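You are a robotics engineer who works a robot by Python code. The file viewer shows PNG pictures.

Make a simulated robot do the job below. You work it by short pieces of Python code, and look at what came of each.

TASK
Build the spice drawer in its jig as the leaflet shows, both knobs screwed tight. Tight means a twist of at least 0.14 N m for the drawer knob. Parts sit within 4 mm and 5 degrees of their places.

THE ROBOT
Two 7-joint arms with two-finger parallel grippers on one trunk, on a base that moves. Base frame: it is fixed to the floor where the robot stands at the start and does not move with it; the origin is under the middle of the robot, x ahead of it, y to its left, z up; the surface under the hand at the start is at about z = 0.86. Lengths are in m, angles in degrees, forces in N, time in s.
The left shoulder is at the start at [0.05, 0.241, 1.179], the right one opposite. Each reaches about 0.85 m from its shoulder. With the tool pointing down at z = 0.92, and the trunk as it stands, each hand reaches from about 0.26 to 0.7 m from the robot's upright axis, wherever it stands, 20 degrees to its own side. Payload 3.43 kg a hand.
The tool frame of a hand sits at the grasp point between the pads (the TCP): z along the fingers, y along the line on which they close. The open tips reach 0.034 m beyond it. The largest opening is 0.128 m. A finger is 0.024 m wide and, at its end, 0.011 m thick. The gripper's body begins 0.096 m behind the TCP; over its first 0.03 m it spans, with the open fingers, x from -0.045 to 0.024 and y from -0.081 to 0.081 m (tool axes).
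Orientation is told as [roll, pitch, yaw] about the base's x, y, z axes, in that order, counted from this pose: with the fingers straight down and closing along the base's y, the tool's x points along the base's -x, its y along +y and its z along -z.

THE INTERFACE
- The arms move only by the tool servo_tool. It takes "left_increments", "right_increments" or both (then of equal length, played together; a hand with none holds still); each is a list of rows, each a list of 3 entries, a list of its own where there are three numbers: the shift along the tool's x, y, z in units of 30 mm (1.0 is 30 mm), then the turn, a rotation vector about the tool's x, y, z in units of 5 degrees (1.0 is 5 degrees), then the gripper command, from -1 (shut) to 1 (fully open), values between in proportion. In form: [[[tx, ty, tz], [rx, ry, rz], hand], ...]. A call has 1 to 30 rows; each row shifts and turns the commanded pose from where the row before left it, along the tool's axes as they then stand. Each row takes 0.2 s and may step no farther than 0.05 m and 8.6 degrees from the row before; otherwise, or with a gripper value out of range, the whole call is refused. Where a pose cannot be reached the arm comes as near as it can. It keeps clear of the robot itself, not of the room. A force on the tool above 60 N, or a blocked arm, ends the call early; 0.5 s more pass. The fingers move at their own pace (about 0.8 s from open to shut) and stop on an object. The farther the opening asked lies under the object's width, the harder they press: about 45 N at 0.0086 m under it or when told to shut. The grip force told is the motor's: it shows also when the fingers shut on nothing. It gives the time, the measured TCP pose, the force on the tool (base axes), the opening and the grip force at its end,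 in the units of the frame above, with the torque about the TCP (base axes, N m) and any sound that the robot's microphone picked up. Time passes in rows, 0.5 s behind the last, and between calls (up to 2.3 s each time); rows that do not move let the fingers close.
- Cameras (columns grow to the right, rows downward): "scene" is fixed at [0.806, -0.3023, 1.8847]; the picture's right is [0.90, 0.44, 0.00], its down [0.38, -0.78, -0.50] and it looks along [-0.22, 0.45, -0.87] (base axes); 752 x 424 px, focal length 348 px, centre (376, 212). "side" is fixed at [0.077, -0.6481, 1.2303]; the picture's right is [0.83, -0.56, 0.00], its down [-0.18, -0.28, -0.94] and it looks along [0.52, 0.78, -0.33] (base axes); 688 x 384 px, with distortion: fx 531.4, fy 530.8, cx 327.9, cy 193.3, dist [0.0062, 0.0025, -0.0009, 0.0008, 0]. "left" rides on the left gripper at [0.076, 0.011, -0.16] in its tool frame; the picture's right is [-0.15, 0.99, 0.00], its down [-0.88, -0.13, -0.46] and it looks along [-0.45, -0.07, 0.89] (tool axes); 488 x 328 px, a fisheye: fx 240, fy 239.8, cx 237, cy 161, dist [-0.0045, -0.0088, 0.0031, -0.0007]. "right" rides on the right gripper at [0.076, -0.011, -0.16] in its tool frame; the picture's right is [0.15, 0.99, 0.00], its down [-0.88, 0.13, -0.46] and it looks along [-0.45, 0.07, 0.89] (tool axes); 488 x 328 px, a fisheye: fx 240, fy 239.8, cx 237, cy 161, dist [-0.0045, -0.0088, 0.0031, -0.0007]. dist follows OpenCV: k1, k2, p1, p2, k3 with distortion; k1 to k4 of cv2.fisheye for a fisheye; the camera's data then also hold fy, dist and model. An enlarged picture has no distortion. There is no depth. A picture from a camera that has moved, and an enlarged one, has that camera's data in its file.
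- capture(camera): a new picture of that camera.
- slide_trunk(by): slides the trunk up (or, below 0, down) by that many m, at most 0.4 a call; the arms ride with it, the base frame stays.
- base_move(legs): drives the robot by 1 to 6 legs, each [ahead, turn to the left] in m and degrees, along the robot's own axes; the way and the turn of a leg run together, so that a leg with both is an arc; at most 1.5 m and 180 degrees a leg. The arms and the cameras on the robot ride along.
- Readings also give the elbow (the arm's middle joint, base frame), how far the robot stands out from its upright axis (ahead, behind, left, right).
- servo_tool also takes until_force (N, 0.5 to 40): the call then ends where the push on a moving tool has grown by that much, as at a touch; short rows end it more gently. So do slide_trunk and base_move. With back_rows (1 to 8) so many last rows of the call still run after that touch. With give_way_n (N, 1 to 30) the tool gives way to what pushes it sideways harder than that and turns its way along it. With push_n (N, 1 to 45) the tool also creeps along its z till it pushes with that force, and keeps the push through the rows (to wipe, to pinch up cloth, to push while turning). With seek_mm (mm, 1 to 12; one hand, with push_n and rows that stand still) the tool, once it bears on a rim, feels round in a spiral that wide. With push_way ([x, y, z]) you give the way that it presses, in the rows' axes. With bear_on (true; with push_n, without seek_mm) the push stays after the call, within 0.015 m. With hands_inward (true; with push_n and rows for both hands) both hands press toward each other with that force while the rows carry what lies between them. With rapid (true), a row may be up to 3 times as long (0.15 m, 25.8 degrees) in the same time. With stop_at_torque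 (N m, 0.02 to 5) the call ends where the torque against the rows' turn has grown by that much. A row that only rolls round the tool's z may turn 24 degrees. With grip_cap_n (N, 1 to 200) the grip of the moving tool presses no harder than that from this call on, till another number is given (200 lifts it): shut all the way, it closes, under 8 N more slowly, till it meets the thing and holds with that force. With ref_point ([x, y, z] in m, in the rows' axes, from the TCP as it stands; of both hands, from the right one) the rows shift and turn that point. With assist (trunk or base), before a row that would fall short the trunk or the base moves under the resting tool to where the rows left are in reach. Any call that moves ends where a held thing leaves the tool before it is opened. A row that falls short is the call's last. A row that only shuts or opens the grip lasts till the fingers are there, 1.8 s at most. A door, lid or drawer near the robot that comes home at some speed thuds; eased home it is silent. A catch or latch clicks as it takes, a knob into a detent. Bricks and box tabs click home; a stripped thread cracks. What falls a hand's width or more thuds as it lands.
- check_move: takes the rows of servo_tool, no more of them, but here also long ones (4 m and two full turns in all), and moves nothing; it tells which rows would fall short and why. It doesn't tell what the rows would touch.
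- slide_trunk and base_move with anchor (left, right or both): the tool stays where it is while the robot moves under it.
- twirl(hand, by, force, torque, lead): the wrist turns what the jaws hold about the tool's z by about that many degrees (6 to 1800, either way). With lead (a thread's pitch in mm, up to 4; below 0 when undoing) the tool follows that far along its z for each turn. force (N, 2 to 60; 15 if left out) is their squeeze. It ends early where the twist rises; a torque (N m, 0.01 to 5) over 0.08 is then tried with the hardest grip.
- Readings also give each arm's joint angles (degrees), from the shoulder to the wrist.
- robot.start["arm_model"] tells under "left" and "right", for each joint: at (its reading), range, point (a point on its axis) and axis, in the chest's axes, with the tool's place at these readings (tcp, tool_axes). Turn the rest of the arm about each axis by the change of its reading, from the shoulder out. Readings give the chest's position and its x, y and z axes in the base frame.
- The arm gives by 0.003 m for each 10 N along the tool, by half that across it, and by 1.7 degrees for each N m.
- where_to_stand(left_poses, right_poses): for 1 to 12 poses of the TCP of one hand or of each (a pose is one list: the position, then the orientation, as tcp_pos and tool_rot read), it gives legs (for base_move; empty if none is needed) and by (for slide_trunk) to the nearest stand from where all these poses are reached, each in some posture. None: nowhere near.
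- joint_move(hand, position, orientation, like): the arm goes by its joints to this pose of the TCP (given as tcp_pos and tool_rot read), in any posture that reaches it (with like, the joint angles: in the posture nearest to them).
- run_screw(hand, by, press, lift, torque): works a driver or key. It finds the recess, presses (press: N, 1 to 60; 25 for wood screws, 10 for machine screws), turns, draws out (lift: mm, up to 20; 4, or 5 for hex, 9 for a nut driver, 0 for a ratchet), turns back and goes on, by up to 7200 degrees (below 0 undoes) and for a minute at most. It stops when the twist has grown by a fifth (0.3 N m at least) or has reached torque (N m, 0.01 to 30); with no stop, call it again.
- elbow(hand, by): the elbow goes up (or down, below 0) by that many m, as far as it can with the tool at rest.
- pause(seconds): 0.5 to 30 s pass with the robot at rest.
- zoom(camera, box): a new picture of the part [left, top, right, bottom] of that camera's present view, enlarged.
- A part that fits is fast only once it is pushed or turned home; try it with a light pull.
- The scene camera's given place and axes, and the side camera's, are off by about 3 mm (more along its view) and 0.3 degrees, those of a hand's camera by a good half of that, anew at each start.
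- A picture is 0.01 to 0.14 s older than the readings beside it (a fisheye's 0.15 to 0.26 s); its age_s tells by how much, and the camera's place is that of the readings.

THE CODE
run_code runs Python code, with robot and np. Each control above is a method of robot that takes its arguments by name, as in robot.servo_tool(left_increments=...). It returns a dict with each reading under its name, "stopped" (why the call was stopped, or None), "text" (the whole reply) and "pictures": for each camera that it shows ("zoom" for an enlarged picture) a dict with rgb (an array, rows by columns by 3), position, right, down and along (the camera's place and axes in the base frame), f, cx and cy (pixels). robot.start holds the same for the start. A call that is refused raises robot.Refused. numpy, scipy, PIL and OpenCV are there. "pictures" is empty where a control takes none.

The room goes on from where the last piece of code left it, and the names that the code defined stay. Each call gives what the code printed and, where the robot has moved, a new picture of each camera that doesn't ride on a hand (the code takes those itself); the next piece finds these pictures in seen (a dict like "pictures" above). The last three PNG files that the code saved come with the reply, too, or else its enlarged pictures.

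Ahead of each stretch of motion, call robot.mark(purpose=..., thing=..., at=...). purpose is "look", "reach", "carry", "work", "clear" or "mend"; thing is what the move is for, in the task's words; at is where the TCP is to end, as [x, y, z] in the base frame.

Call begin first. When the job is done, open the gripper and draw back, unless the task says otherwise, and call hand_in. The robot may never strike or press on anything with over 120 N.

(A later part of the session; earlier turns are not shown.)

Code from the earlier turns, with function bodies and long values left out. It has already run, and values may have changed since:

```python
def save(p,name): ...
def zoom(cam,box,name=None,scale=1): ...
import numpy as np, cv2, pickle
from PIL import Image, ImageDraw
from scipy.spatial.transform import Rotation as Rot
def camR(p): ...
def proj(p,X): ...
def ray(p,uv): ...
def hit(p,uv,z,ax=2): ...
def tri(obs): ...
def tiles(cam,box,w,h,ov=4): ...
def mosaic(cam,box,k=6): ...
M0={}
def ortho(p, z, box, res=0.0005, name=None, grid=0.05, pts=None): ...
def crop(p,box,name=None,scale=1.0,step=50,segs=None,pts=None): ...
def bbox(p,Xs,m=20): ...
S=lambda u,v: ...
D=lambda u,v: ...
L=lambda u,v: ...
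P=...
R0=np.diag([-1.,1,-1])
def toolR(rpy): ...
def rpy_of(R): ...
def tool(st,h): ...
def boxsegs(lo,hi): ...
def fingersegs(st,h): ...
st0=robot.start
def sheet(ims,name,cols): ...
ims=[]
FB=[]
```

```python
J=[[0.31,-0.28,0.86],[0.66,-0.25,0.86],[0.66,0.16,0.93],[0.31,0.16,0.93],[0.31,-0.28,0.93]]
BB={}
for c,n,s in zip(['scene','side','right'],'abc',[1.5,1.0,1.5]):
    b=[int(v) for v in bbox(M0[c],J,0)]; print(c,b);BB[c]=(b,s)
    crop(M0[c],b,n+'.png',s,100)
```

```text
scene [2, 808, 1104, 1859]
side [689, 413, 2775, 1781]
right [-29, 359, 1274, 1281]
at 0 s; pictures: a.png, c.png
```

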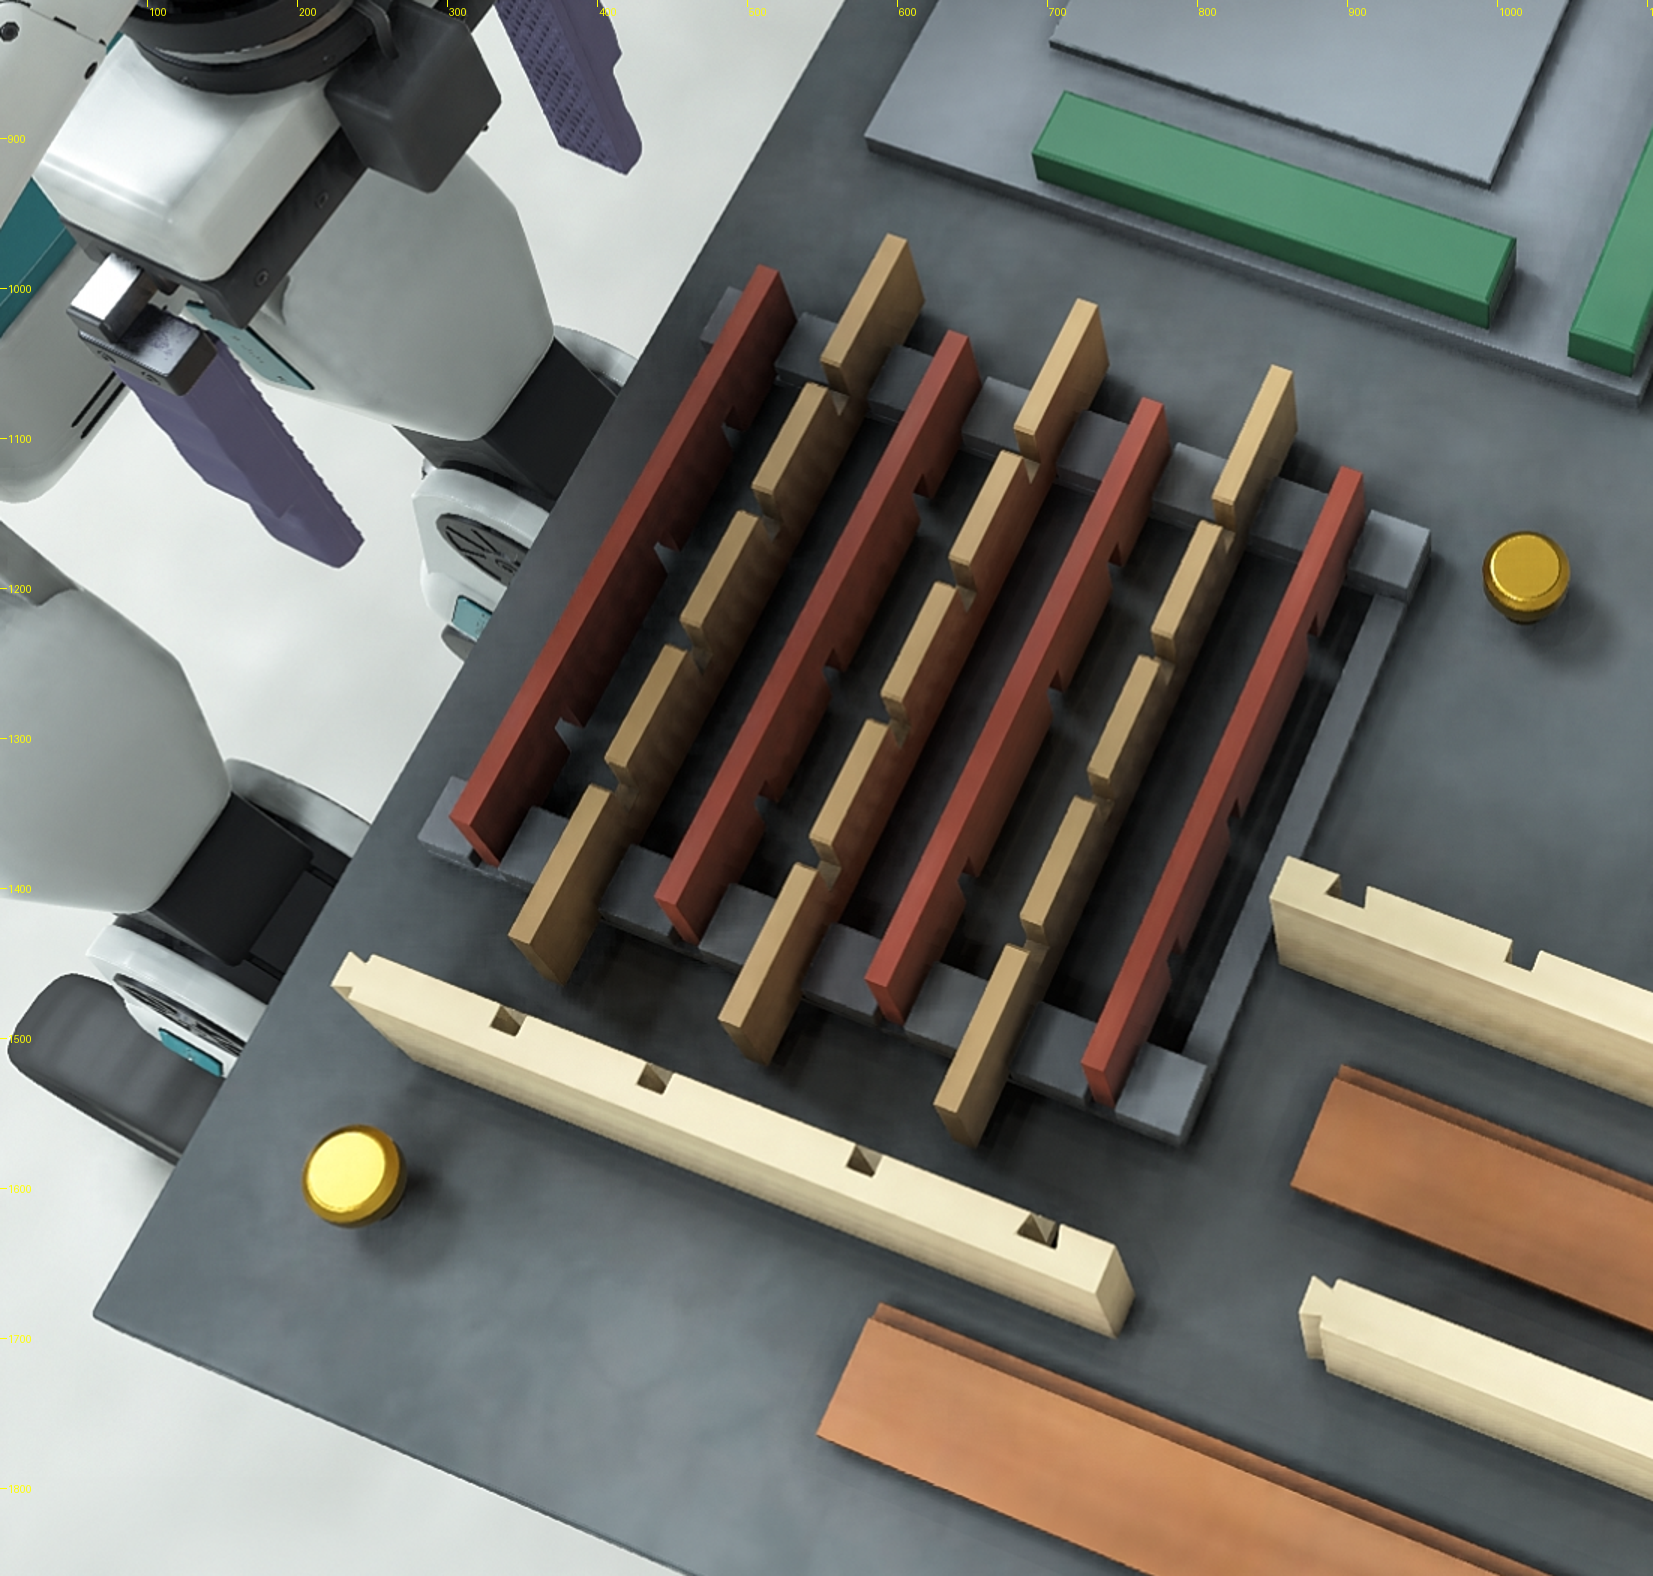

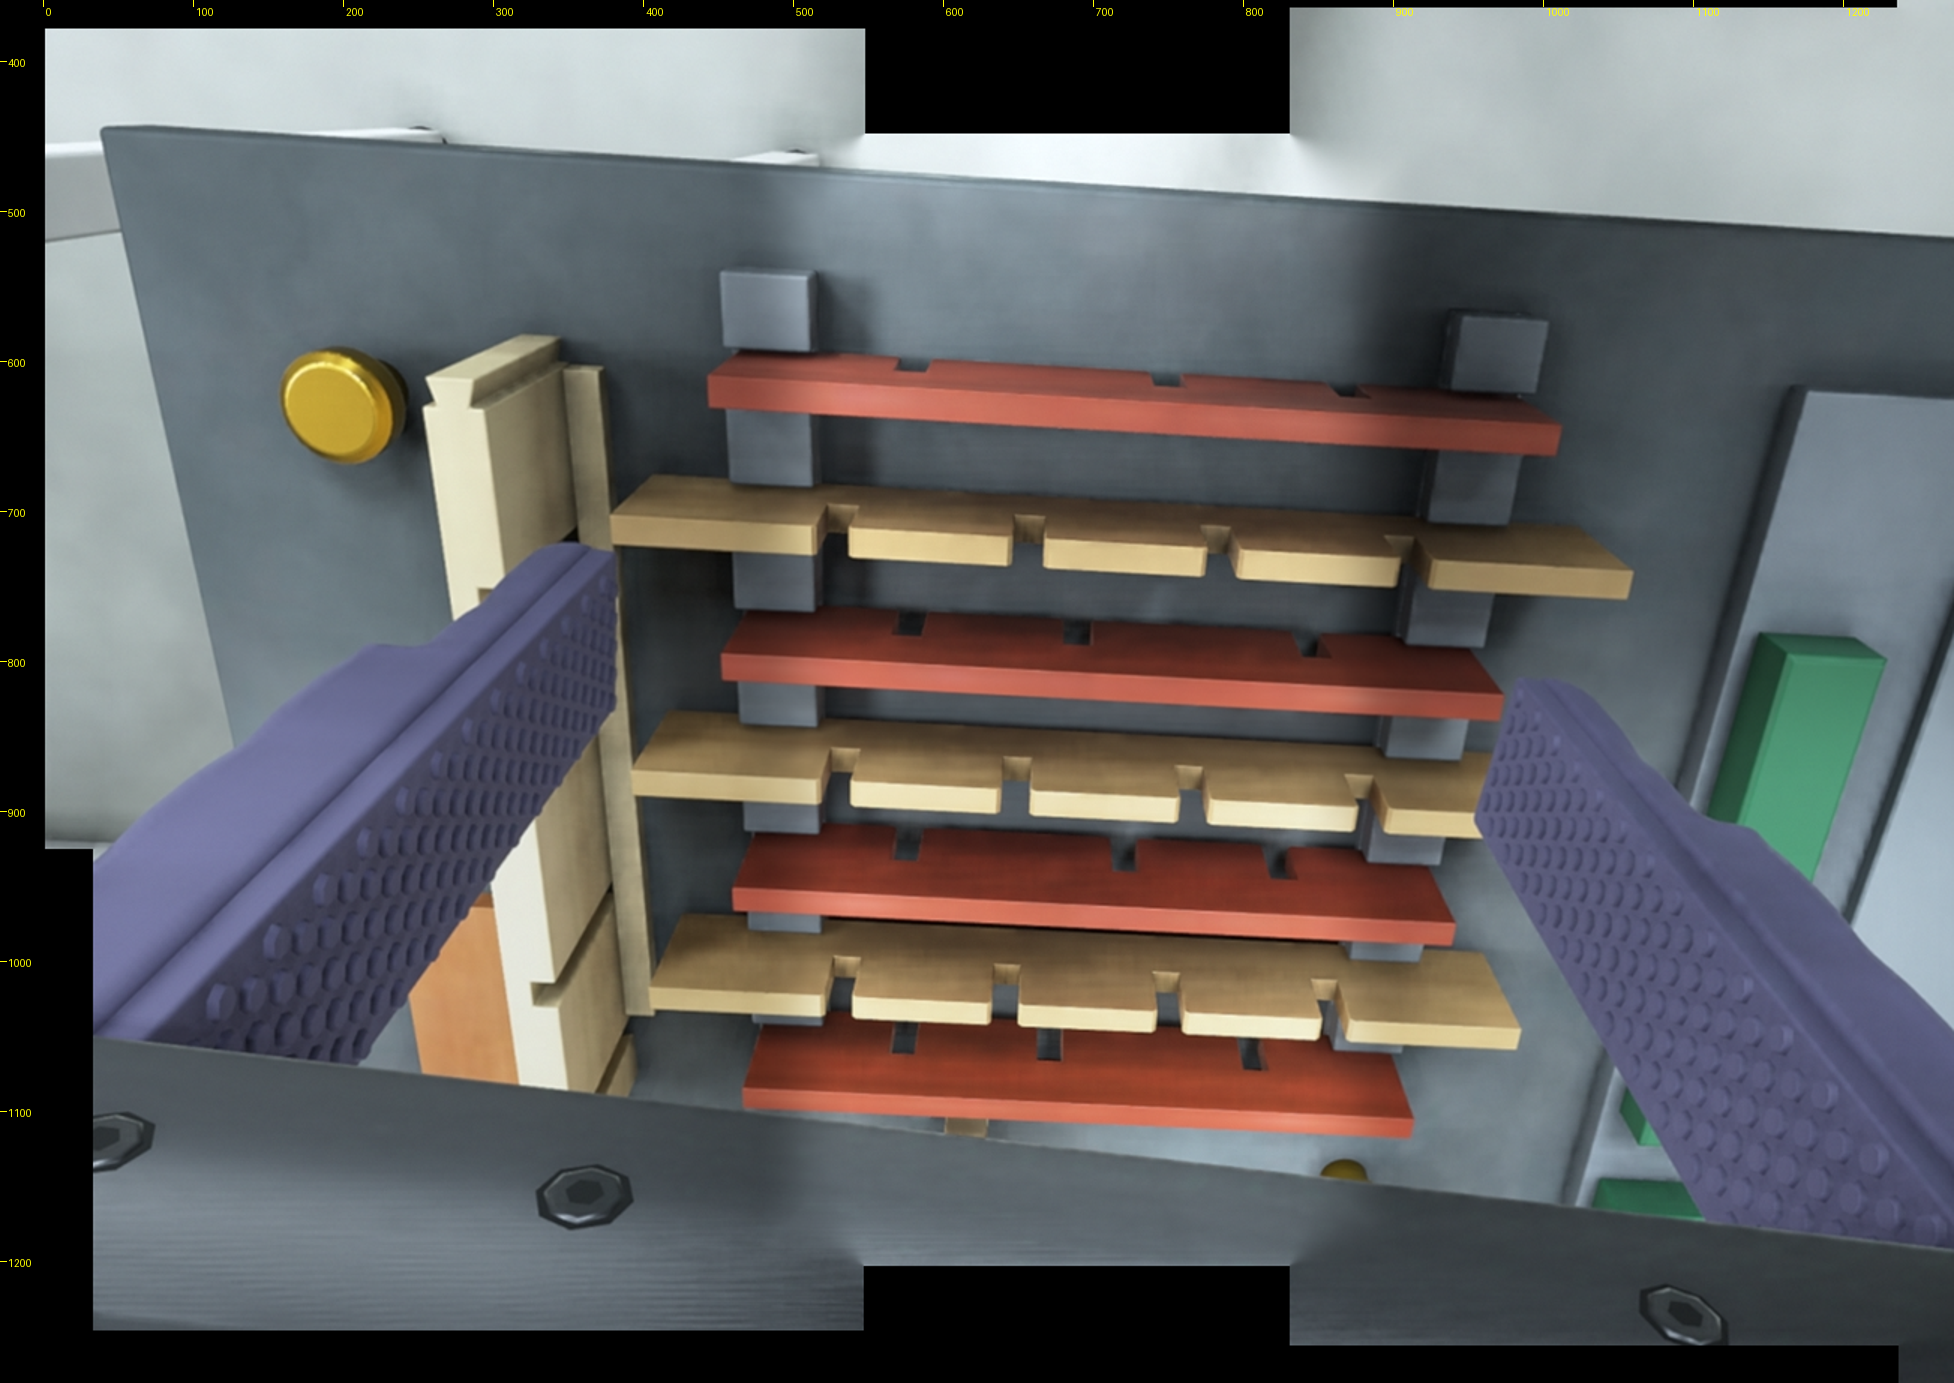

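```python
crop(M0['side'],[800,500,2500,1550],'a.png',1.0,100)
crop(M0['side'],[1950,380,3200,1300],'b.png',1.2,100)
crop(M0['scene'],[500,1330,1550,2050],'c.png',1.5,100)
```

```text
at 0 s; pictures: a.png, b.png, c.png
```

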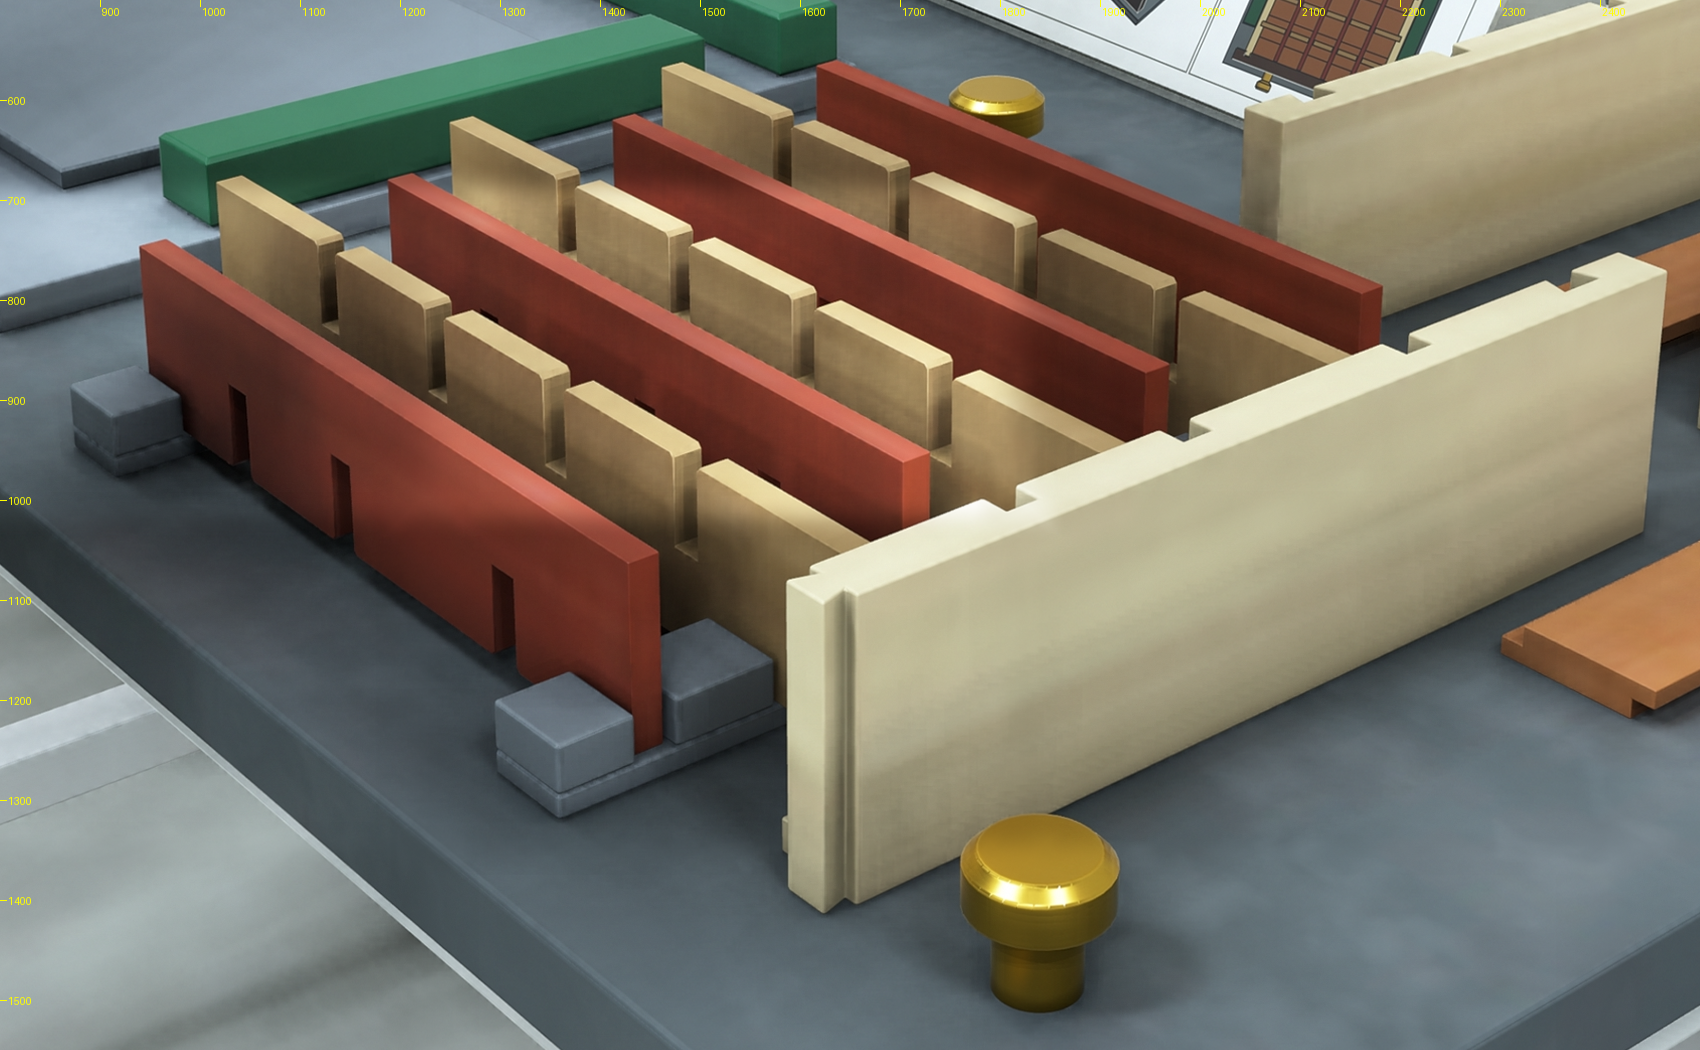

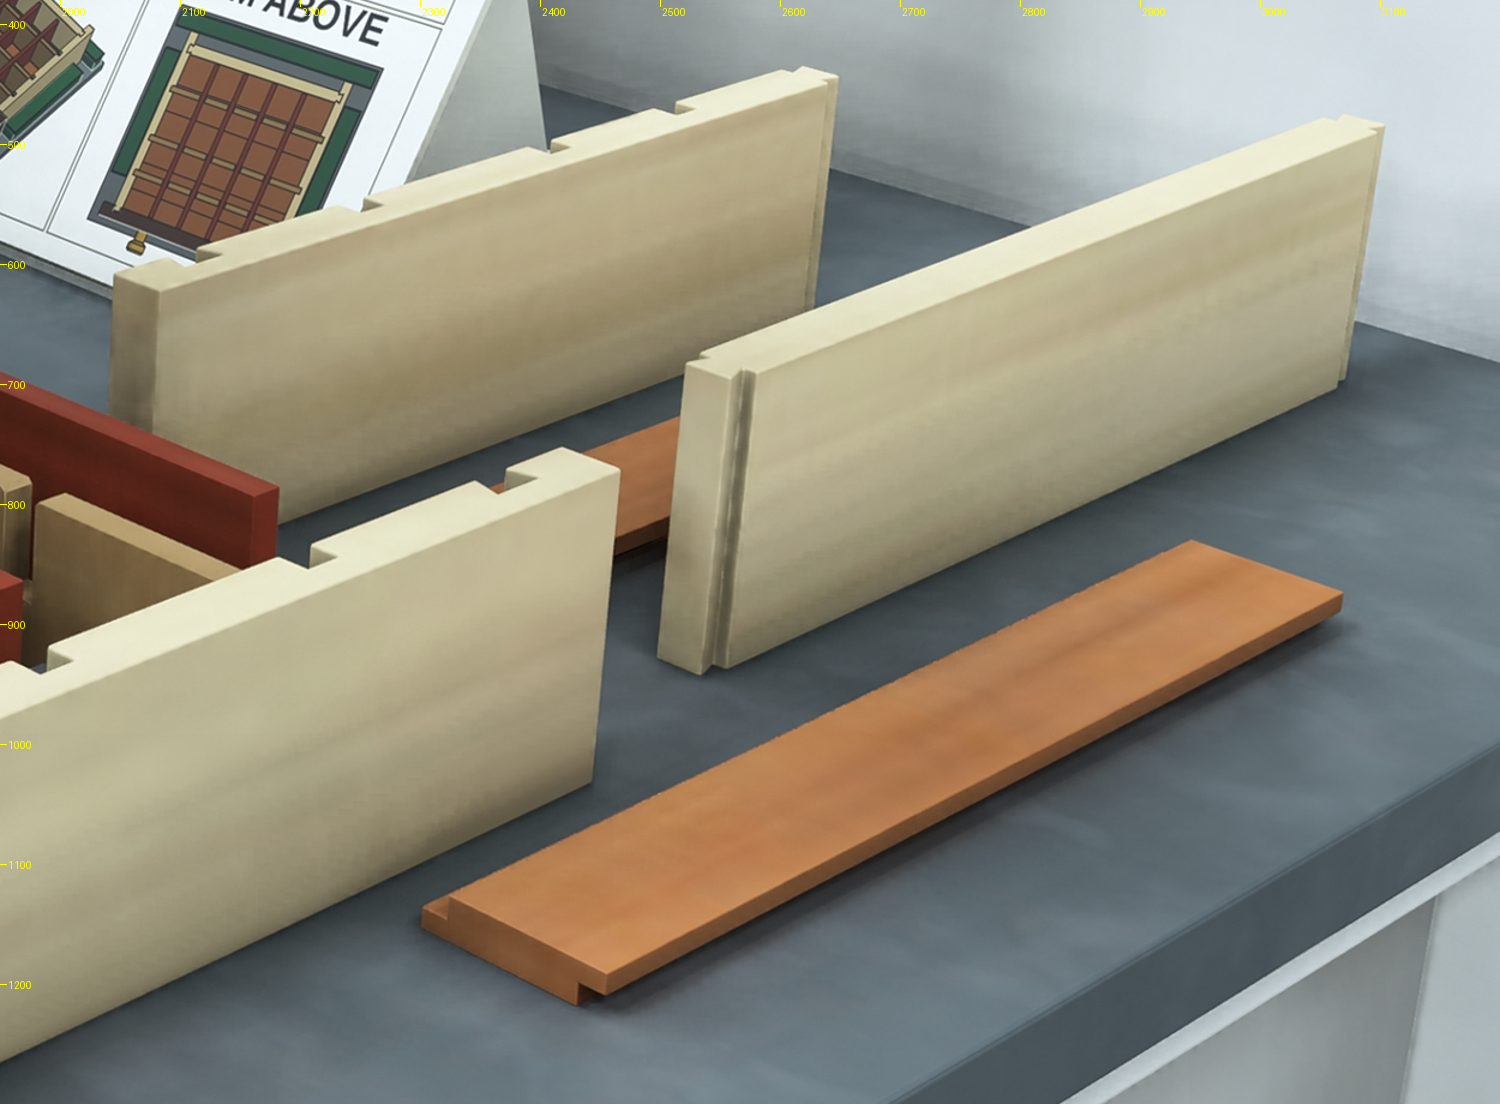

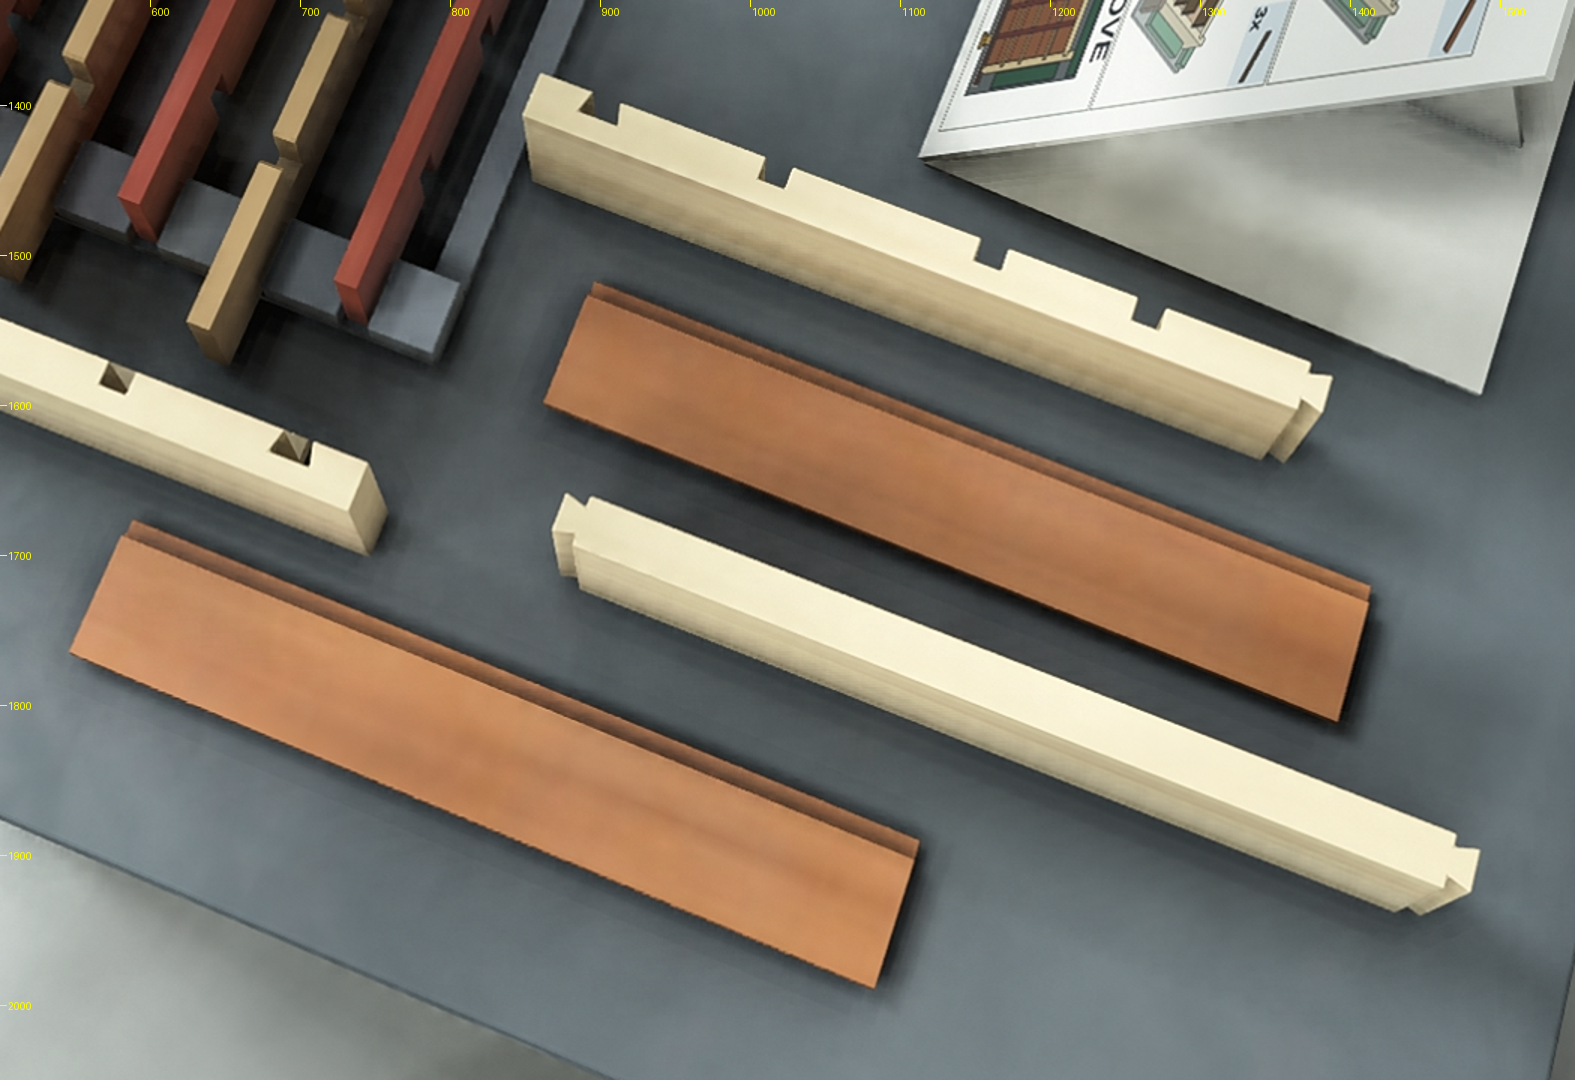

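```python
from scipy.optimize import least_squares
S2=lambda u,v:(M0['scene'],(2+u/1.5,808+v/1.5))
R2=lambda u,v:(M0['right'],(-29+u/1.5,359+v/1.5))
D2=lambda u,v:(M0['side'],(800+u,500+v))
D3=lambda u,v:(M0['side'],(1950+u/1.2,380+v/1.2))
S3=lambda u,v:(M0['scene'],(500+u/1.5,1330+v/1.5))
sc=M0['left']['rgb'].shape[1]/1400
L2=lambda u,v:(M0['left'],((u+.5)*sc-.5,(v+.5)*sc-.5))
P['plate FR'].append(R2(1806,391)); P['fenceR F in top'].append(R2(1887,657)); P['fenceR F out top'].append(R2(1786,652))
P.update({
'r1 R near':[S2(450,817),D2(629,561),R2(708,376)],
'r1 R far':[S2(469,825),D2(658,551),R2(709,406)],
'r1 L near':[S2(759,264),D2(140,245),R2(1561,425)],
'r1 L far':[S2(778,271),D2(165,239),R2(1556,454)],
'r2 R near':[S2(655,897),D2(903,461),R2(721,654)],
'r2 R far':[S2(675,905),D2(929,454),R2(723,679)],
'r2 L near':[S2(950,331),D2(388,180)],
'r3 R far':[S2(886,988),D2(1168,364),R2(734,909)],
'r3 L far':[S2(1163,404),D2(636,114),R2(1451,944)],
'r4 R far':[S2(1103,1071),D2(1382,286),R2(744,1106)],
'r4 L far':[S2(1363,473),D2(837,61),R2(1411,1137)],
't1 L far':[S2(907,239),D2(242,176),R2(1628,598)],
't1 R near':[S2(508,936),R2(611,514)],
't3 L far':[S2(1292,371),D2(683,63),R2(1517,1049)],
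't3 R near':[S2(933,1105),R2(650,987)],
'sA tongue out':[S2(331,983),D2(824,601),R2(425,376)],
'sA tongue in':[S2(351,952),D2(786,580),R2(474,380)],
'sA back out':[S2(1095,1290),D2(1666,271)],
'sA back in':[S2(1117,1246),D2(1619,253)],
'sA back out bot':[S2(1116,1338),D2(1644,531)],
'sB back out':[S3(523,115),D3(160,291)],
'sB back in':[S3(541,73),D3(114,273)],
'sB tongue out':[S3(1323,410),D3(838,75)],
'bk near':[S3(552,527),D3(731,377)],
'bk far':[S3(1471,889),D3(1385,126)],
's2 a':[S3(69,651),D3(607,973)],
's2 b':[S3(875,988),D3(1343,592)],
's2 c':[S3(914,858),D3(1191,540)],
's2 d':[S3(121,536),D3(450,895)],
'table corner':[S2(93,1314),R2(101,129),L2(41,434)],
'front top near in':[D(71,123),L2(1049,198)],
'knob1':[S2(1525,569),D2(996,93)],
'knob2':[S2(352,1170),D2(1040,850),R2(331,406)],
})
def FT(i,u,v):
    c,h,s,b=FB[i];k=375/(b[2]-b[0]);return (M0[c],(b[0]+(u+.5)/k-.5,b[1]+(v+.5)/k-.5)),h,s
FO=[(FT(0,118,263),1),(FT(0,229,301),-1),(FT(1,254,277),-1),(FT(2,120,262),1),(FT(2,232,312),-1),(FT(3,263,282),-1),(FT(4,122,251),1),(FT(4,271,236),-1),
(FT(6,139,48),1),(FT(6,140,310),-1),(FT(7,233,45),1),(FT(7,313,293),-1),(FT(8,155,28),1),(FT(8,79,253),-1),(FT(9,297,22),1),(FT(9,298,295),-1)]
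CAMS=['scene','side','left','right']
def corr(p,c):
    R=camR(p);q=dict(p);R2_=Rot.from_rotvec(c[3:]).as_matrix()@R
    q['position']=p['position']+R.T@c[:3];q['right'],q['down'],q['along']=R2_;return q
names=list(P)
X0=np.array([tri(P[k])[0] for k in names])
def res(x):
    C={c:corr(M0[c],x[6*i:6*i+6]) for i,c in enumerate(CAMS)};fp=x[24:27];X=x[27:].reshape(-1,3);r=[]
    for k,Xk in zip(names,X):
        for p,uv in P[k]: r+=list(proj(C[p['cam']],Xk)-uv)
    for ((p,uv),h,s),sx in FO:
        t,R=tool(st0,h);w=st0[h+'_grip_width']
        Y=t+R@[sx*(.012+fp[0]),s*(w/2+fp[1]),.034+fp[2]]
        r+=list((proj(C[p['cam']],Y)-uv)/1.5)
    for i,c in enumerate(CAMS):
        k=1 if i<2 else .55
        r+=list(x[6*i:6*i+3]/(.003*k))+list(x[6*i+3:6*i+6]/np.radians(.3*k))
    r+=list(fp/.0005)
    return np.array(r)
sol=least_squares(res,np.r_[np.zeros(27),X0.ravel()],loss='soft_l1',x_scale=1e-3)
CAL={c:sol.x[6*i:6*i+6].copy() for i,c in enumerate(CAMS)}
for c in CAMS: print(c,CAL[c][:3]*1000,np.degrees(CAL[c][3:]))
print(sol.x[24:27]*1000)
r=res(sol.x);i=0;PX={}
for k,Xk in zip(names,sol.x[27:].reshape(-1,3)):
    n=2*len(P[k]);print(k,Xk,np.round(r[i:i+n],1));i+=n;PX[k]=Xk
print(np.round(r[i:i+2*len(FO)]*1.5,1))
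```

```text
scene [-0.1887 -2.444   4.5675] [-0.4269 -0.0773 -0.0951]
side [0.6546 0.2411 1.6189] [0.0556 0.0174 0.0559]
left [-1.5489 -2.3076  1.9209] [-0.0649  0.0684 -0.0251]
right [-0.6554  0.4305 -3.4515] [ 0.0046  0.1523 -0.1461]
[ 0.0239  1.1195 -0.0735]
plate FL [0.3042 0.5229 0.8689] [-0.8 -0.5 -0.1  0.2  0.1  0.5]
plate FR [0.3364 0.1636 0.8702] [-0.4  1.1 -1.7 -0.1  0.1  1.2  0.   0.5]
plate FR bot [0.3362 0.1638 0.8595] [ 0.4  1.1 -0.4 -0.2]
plat FL [0.3594 0.4664 0.8755] [ 0.3  0.3  0.6 -0.1  0.  -1.1]
plat FR [0.381  0.2288 0.8771] [ 0.  -1.1  0.3  0.2 -0.2 -0.1]
plat BR [0.5599 0.2454 0.8761] [-0.2  0.1  0.1  0.1]
plat BL [0.5383 0.4823 0.8761] [-0.4  0.4  0.4  0.2]
fenceL F in top [0.3773 0.4952 0.8901] [-0.2 -0.1 -0.2  0.1  0.   0.3]
fenceL F in bot [0.3772 0.4956 0.8709] [ 0.7  0.1 -0.  -0.1 -0.2 -0.3]
fenceL B in top [0.5562 0.5111 0.8903] [ 0.1  0.3 -0.2 -0.1  0.   0. ]
fenceR F in top [0.4028 0.2054 0.8901] [ 0.1 -1.5 -0.4  1.7 -4.3  3.4  1.   0.5]
fenceR F out top [0.4054 0.1749 0.8913] [-0.3  0.3  0.2  0.3 -0.2 -0.3  0.7  0.7]
fenceR B out top [0.5848 0.1916 0.8908] [-0.2  0.2 -0.3  0.1  0.1  0.6]
fenceB R in top [0.6155 0.194  0.8913] [ 0.7  0.   0.2 -0.3 -0.3 -2.5]
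fenceB R out top [0.6397 0.1965 0.8911] [-0.1  0.7  0.1 -0.4  0.4 -0.6]
fenceB L in top [0.5841 0.5415 0.8904] [-0.2 -0.4  0.2  0.1]
r1 R near [ 0.3686 -0.1336  0.9114] [-0.1 -0.3 -0.1  0.1 -0.2  0.4]
r1 R far [ 0.3758 -0.1331  0.9114] [ 0.3 -0.2 -0.1  0.  -0.3 -0. ]
r1 L near [0.3492 0.0832 0.911 ] [-0.2  0.2  0.1  0.   0.3  0.1]
r1 L far [0.3564 0.0842 0.9106] [-0.1 -0.4  0.3  0.1  0.1 -0.2]
r2 R near [ 0.4423 -0.1271  0.9113] [-0.3 -0.5  0.5  0.   0.3 -0.3]
r2 R far [ 0.4497 -0.1265  0.9107] [ 0.3  0.   0.1 -0.2 -0.  -0.7]
r2 L near [0.4231 0.0903 0.9104] [-0.3 -1.   0.4  0.2]
r3 R far [ 0.5234 -0.1201  0.9112] [-0.1 -1.1  0.5  0.1  0.1 -0.3]
r3 L far [0.5046 0.0971 0.9107] [ 0.2  0.1 -0.3 -0.  -0.3  0.2]
r4 R far [ 0.5973 -0.1135  0.9111] [-0.1 -0.2  0.2 -0.   0.1 -0.1]
r4 L far [0.5785 0.104  0.9103] [ 0.3 -0.3  0.1 -0.2 -0.4 -0.6]
t1 L far [0.3912 0.1152 0.9104] [ 0.3  0.3 -0.5 -0.1 -0.3  0.2]
t1 R near [ 0.4076 -0.1578  0.9106] [ 0.4 -0.2 -0.3 -0.2]
t3 L far [0.5391 0.1282 0.9103] [ 0.8  0.  -0.1 -0.4 -0.5 -1. ]
t3 R near [ 0.5555 -0.1451  0.9108] [ 0.6 -0.5 -0.8 -0.4]
sA tongue out [ 0.375  -0.1971  0.9295] [ 0.   1.1 -0.7  0.  -0.2  0.9]
sA tongue in [ 0.374  -0.1856  0.9291] [-0.  -1.   0.3  0.1 -0.1 -0.1]
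sA back out [ 0.6303 -0.1745  0.9291] [ 0.1  1.2 -0.4 -0.1]
sA back in [ 0.6297 -0.1602  0.9289] [-0.  -0.1  0.1  0. ]
sA back out bot [ 0.6306 -0.1751  0.86  ] [ 0.1  0.8 -0.4 -0.1]
sB back out [ 0.6218 -0.0471  0.9288] [-0.1 -0.3  0.2  0.1]
sB back in [ 0.6207 -0.0327  0.9288] [-0.1 -0.3  0.1  0.1]
sB tongue out [ 0.8775 -0.0236  0.9291] [-0.  -0.1  0.1  0. ]
bk near [ 0.6867 -0.1537  0.9294] [ 0.1  1.5 -0.5 -0.2]
bk far [ 0.9591 -0.1282  0.9287] [ 0.   0.5 -0.4 -0.1]
s2 a [ 0.5632 -0.2402  0.8695] [ 0.   0.1 -0.  -0. ]
s2 b [ 0.8216 -0.2171  0.8694] [-0.  -0.6  0.3  0.1]
s2 c [ 0.818  -0.1811  0.8693] [ 0.   0.3 -0.2 -0. ]
s2 d [ 0.5599 -0.2043  0.8695] [-0.1 -0.5  0.2  0.1]
table corner [ 0.3382 -0.3076  0.8585] [ 0.5 -0.  -0.3 -0.1  0.  -0.2]
front top near in [0.3063 0.5553 0.9351] [ 0.2  0.   0.  -0.2]
knob1 [0.6393 0.1053 0.8873] [-0.2 -0.8  0.4  0.2]
knob2 [ 0.3965 -0.2384  0.8891] [-2.1  0.3 -0.2  0.1  0.4  2.7]
[-0.1  0.6 -0.4  1.  -1.1  0.6 -0.7 -0.1  0.2  0.2  0.2 -0.4  1.9 -0.1  0.6 -1.2  0.1  0.2  0.   2.6  0.6 -1.  -0.2 -1.8  0.5 -6.8  0.4  0.7  0.5  1.5 -0.7
 -2. ]
at 0 s; pictures: none, as the robot has not moved
```

```python
def cal(p):
    return corr(p,CAL[p['cam']])
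C0={c:cal(M0[c]) for c in CAMS}
def Rz(a): return Rot.from_euler('z',a,degrees=True).as_matrix()
def plane(p,o,ex,ey,xr,yr,res=0.0002,tick=0.01,name=None,cross=True,segs=None):
    # picture right = ex, picture up = ey
    o,ex,ey=map(lambda a:np.array(a,float),(o,ex,ey))
    xs=np.arange(xr[0],xr[1],res);ys=np.arange(yr[1],yr[0],-res)
    X=o+xs[None,:,None]*ex+ys[:,None,None]*ey
    uv=proj(p,X).astype(np.float32)
    I=Image.fromarray(cv2.remap(p['rgb'],uv[...,0],uv[...,1],cv2.INTER_CUBIC));d=ImageDraw.Draw(I)
    if tick:
        gx=np.arange(np.ceil(xr[0]/tick)*tick,xr[1],tick);gy=np.arange(np.ceil(yr[0]/tick)*tick,yr[1],tick)
        for x in gx:
            u=(x-xr[0])/res;d.line([(u,0),(u,8)],fill=(255,255,0));d.text((u+2,8),'%.0f'%(x*1000),fill=(255,255,0))
        for y in gy:
            v=(yr[1]-y)/res;d.line([(0,v),(8,v)],fill=(255,255,0));d.text((10,v-5),'%.0f'%(y*1000),fill=(255,255,0))
            if cross:
                for x in gx:
                    u=(x-xr[0])/res;d.line([(u-2,v),(u+2,v)],fill=(0,160,255));d.line([(u,v-2),(u,v+2)],fill=(0,160,255))
    if segs is not None:
        n=np.cross(ex,ey)
        def f(X):
            dd=X-p['position'];Y=p['position']+dd*((o-p['position'])@n)/(dd@n)-o
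            return ((Y@ex-xr[0])/res,(yr[1]-Y@ey)/res)
        for a,b in segs: d.line([f(a),f(b)],fill=(255,0,255))
    if name:I.save(name)
    return I
def top(p,o,yaw,xr,yr,**k):
    R=Rz(yaw);return plane(p,o,R[:,0],R[:,1],xr,yr,**k)
def yawof(a,b): return np.degrees(np.arctan2(b[1]-a[1],b[0]-a[0]))
oA=(PX['sA back out']+PX['sA back in'])/2; yA=yawof(oA,(PX['sA tongue out']+PX['sA tongue in'])/2)
oB=(PX['sB back out']+PX['sB back in'])/2; yB=yawof(PX['sB back out'],PX['sB tongue out'])-0.4
print(oA,yA,oB,yB)
ims=[top(C0['scene'],oA,yA,(-.015,.29),(-.02,.02)),top(C0['scene'],oB,yB,(-.015,.29),(-.02,.02)),top(C0['scene'],PX['bk near'],yawof(PX['bk near'],PX['bk far']),(-.015,.29),(-.015,.025)),
top(C0['right'],oA,yA,(-.015,.29),(-.03,.02))]
sheet(ims,'a.png',1)
ims=[top(C0['scene'],PX['front top near in'],3.0,(-.02,.35),(-.02,.04),res=.00025),top(C0['left'],PX['front top near in'],3.0,(-.02,.35),(-.02,.04),res=.00025)]
sheet(ims,'b.png',1)
yJ=5.12
oJ=(PX['plate FL']+PX['plate FR'])/2;print(oJ)
for k in PX:
    if k.startswith(('plat','fence')): print(k,(Rz(-yJ)@(PX[k]-oJ))*1000)
```

```text
[ 0.63   -0.1674  0.929 ] -174.6375425055259 [ 0.6213 -0.0399  0.9288] 4.846033582424218
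[0.3203 0.3433 0.8695]
plate FL [ -0.0069 180.4019  -0.6498]
plate FR [   0.0069 -180.4019    0.6498]
plate FR bot [  -0.1874 -180.2092  -10.0094]
plat FL [ 49.9135 119.1827   6.0155]
plat FR [  50.2218 -119.376     7.6207]
plat BR [ 229.9072 -118.8356    6.6359]
plat BL [229.5568 119.0426   6.6051]
fenceL F in top [ 70.3607 146.227   20.6261]
fenceL F in bot [ 70.3092 146.675    1.4174]
fenceL B in top [249.9448 146.1189  20.7713]
fenceR F in top [  69.8616 -144.7028   20.6415]
fenceR F out top [  69.7093 -175.2605   21.8176]
fenceR B out top [ 249.9166 -174.6803   21.2574]
fenceB R in top [ 280.6591 -175.0171   21.8211]
fenceB R out top [ 305.0337 -174.691    21.5588]
fenceB L in top [280.4229 173.9243  20.9029]
at 0 s; pictures: a.png, b.png
```

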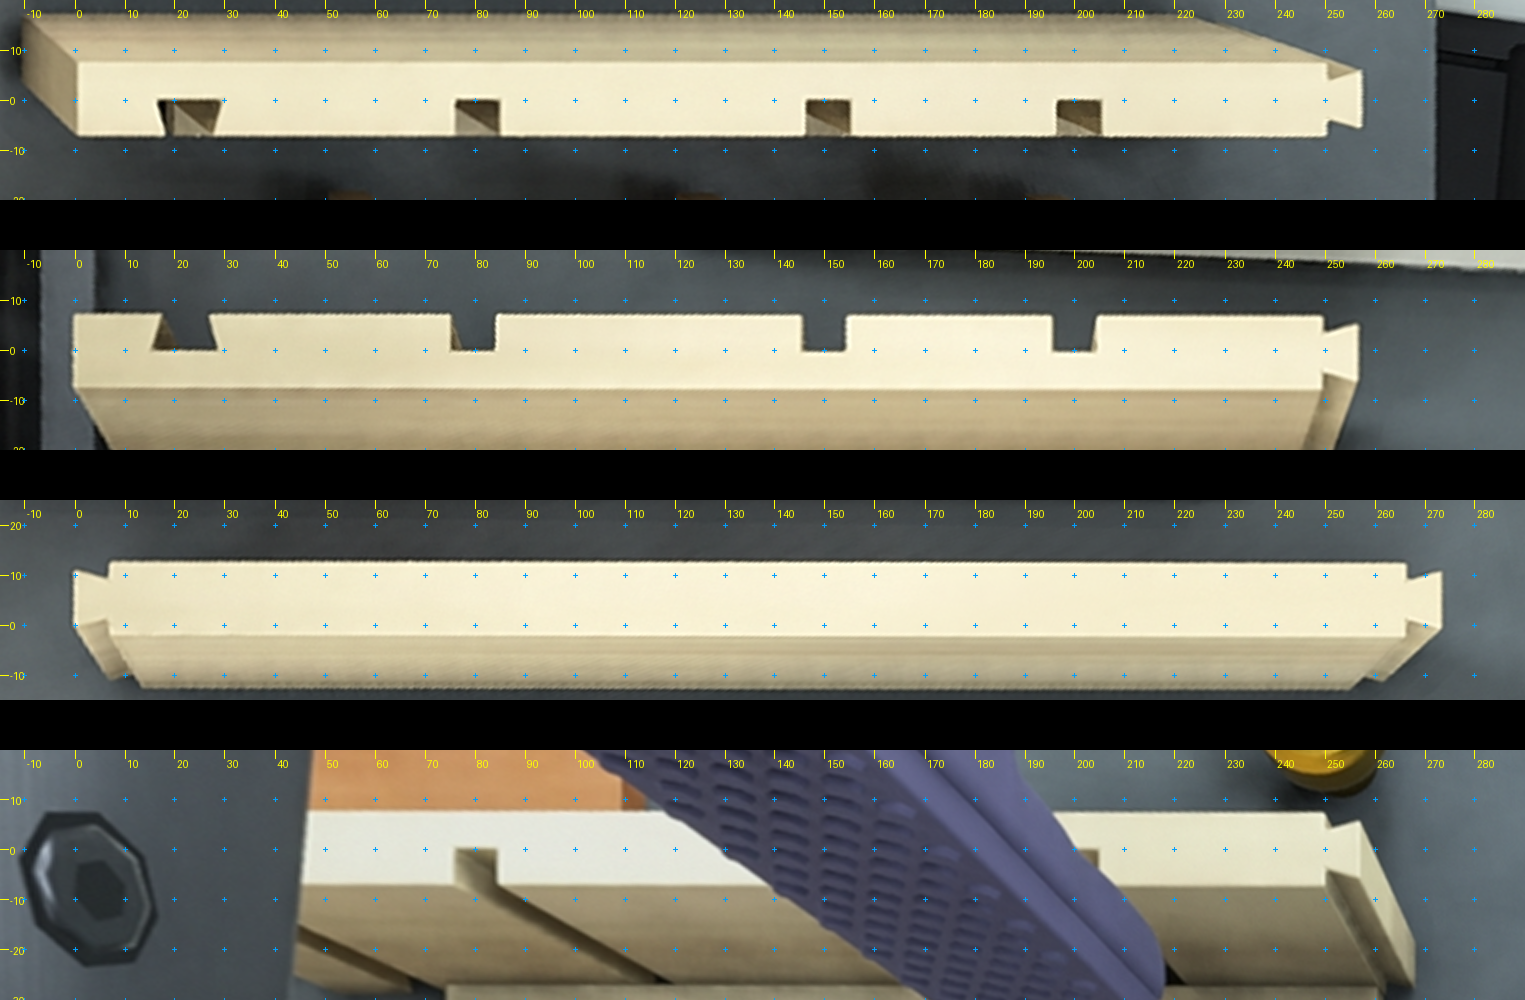

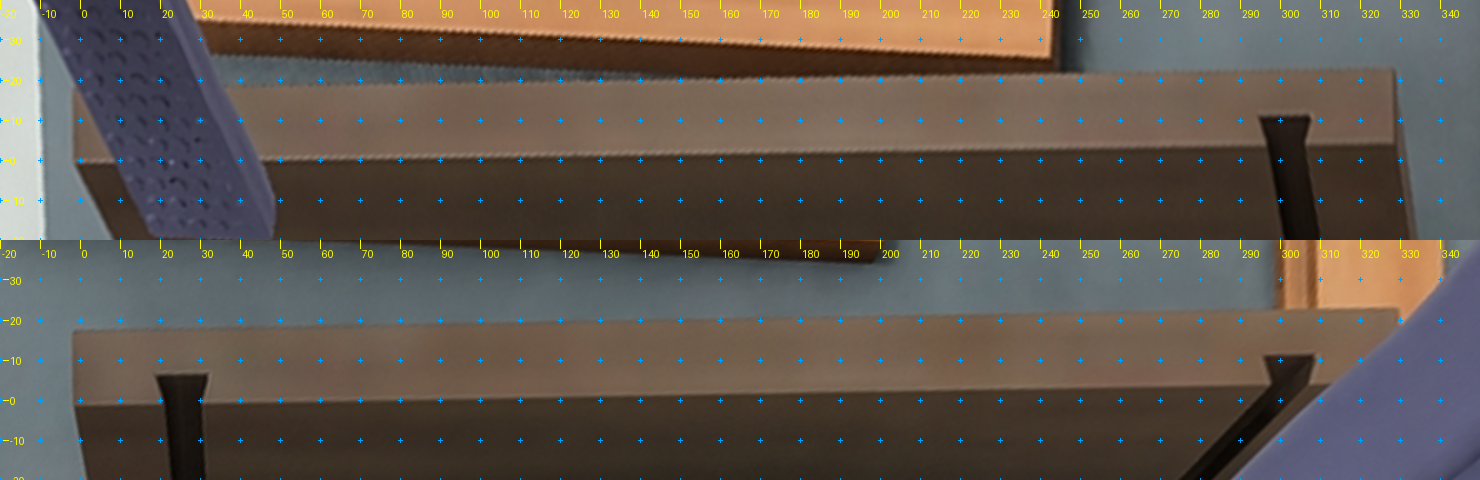

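```python
o=PX['r1 R near'];y=yawof(o,PX['r1 L near']);R=Rz(y);print(y)
ims=[plane(C0['side'],o,-R[:,0],[0,0,1],(-.23,.01),(-.055,.01)),
top(C0['right'],o,y,(-.04,.26),(-.06,.01)),top(C0['scene'],o,y,(-.04,.26),(-.06,.01))]
sheet(ims,'a.png',1)
# slat end, side end, knob, cross divider face
o=PX['s2 a'];y2=yawof(o,PX['s2 b']);R=Rz(y2)
i1=plane(C0['side'],o,-R[:,1],[0,0,1],(-.05,.01),(-.02,.02),res=.0001,tick=.005)
R=Rz(yA+180);o=oA-R[:,0]*.25
i2=plane(C0['right'],o,-R[:,1],[0,0,1],(-.03,.03),(-.08,-.04),res=.0001,tick=.005)
i3=plane(C0['side'],o,-R[:,1],[0,0,1],(-.03,.03),(-.08,-.04),res=.0001,tick=.005)
d=PX['knob2']-C0['side']['position'];d[2]=0;d/=np.linalg.norm(d)
i4=plane(C0['side'],PX['knob2'],[d[1],-d[0],0],[0,0,1],(-.03,.03),(-.04,.01),res=.0001,tick=.005)
sheet([i1,i2,i3,i4],'b.png',2)
ortho(C0['scene'],0.8695,[0.26,0.92,0.42,0.80],0.0005,'c.png');
```

```text
95.120085213762
at 0 s; pictures: a.png, b.png, c.png
```

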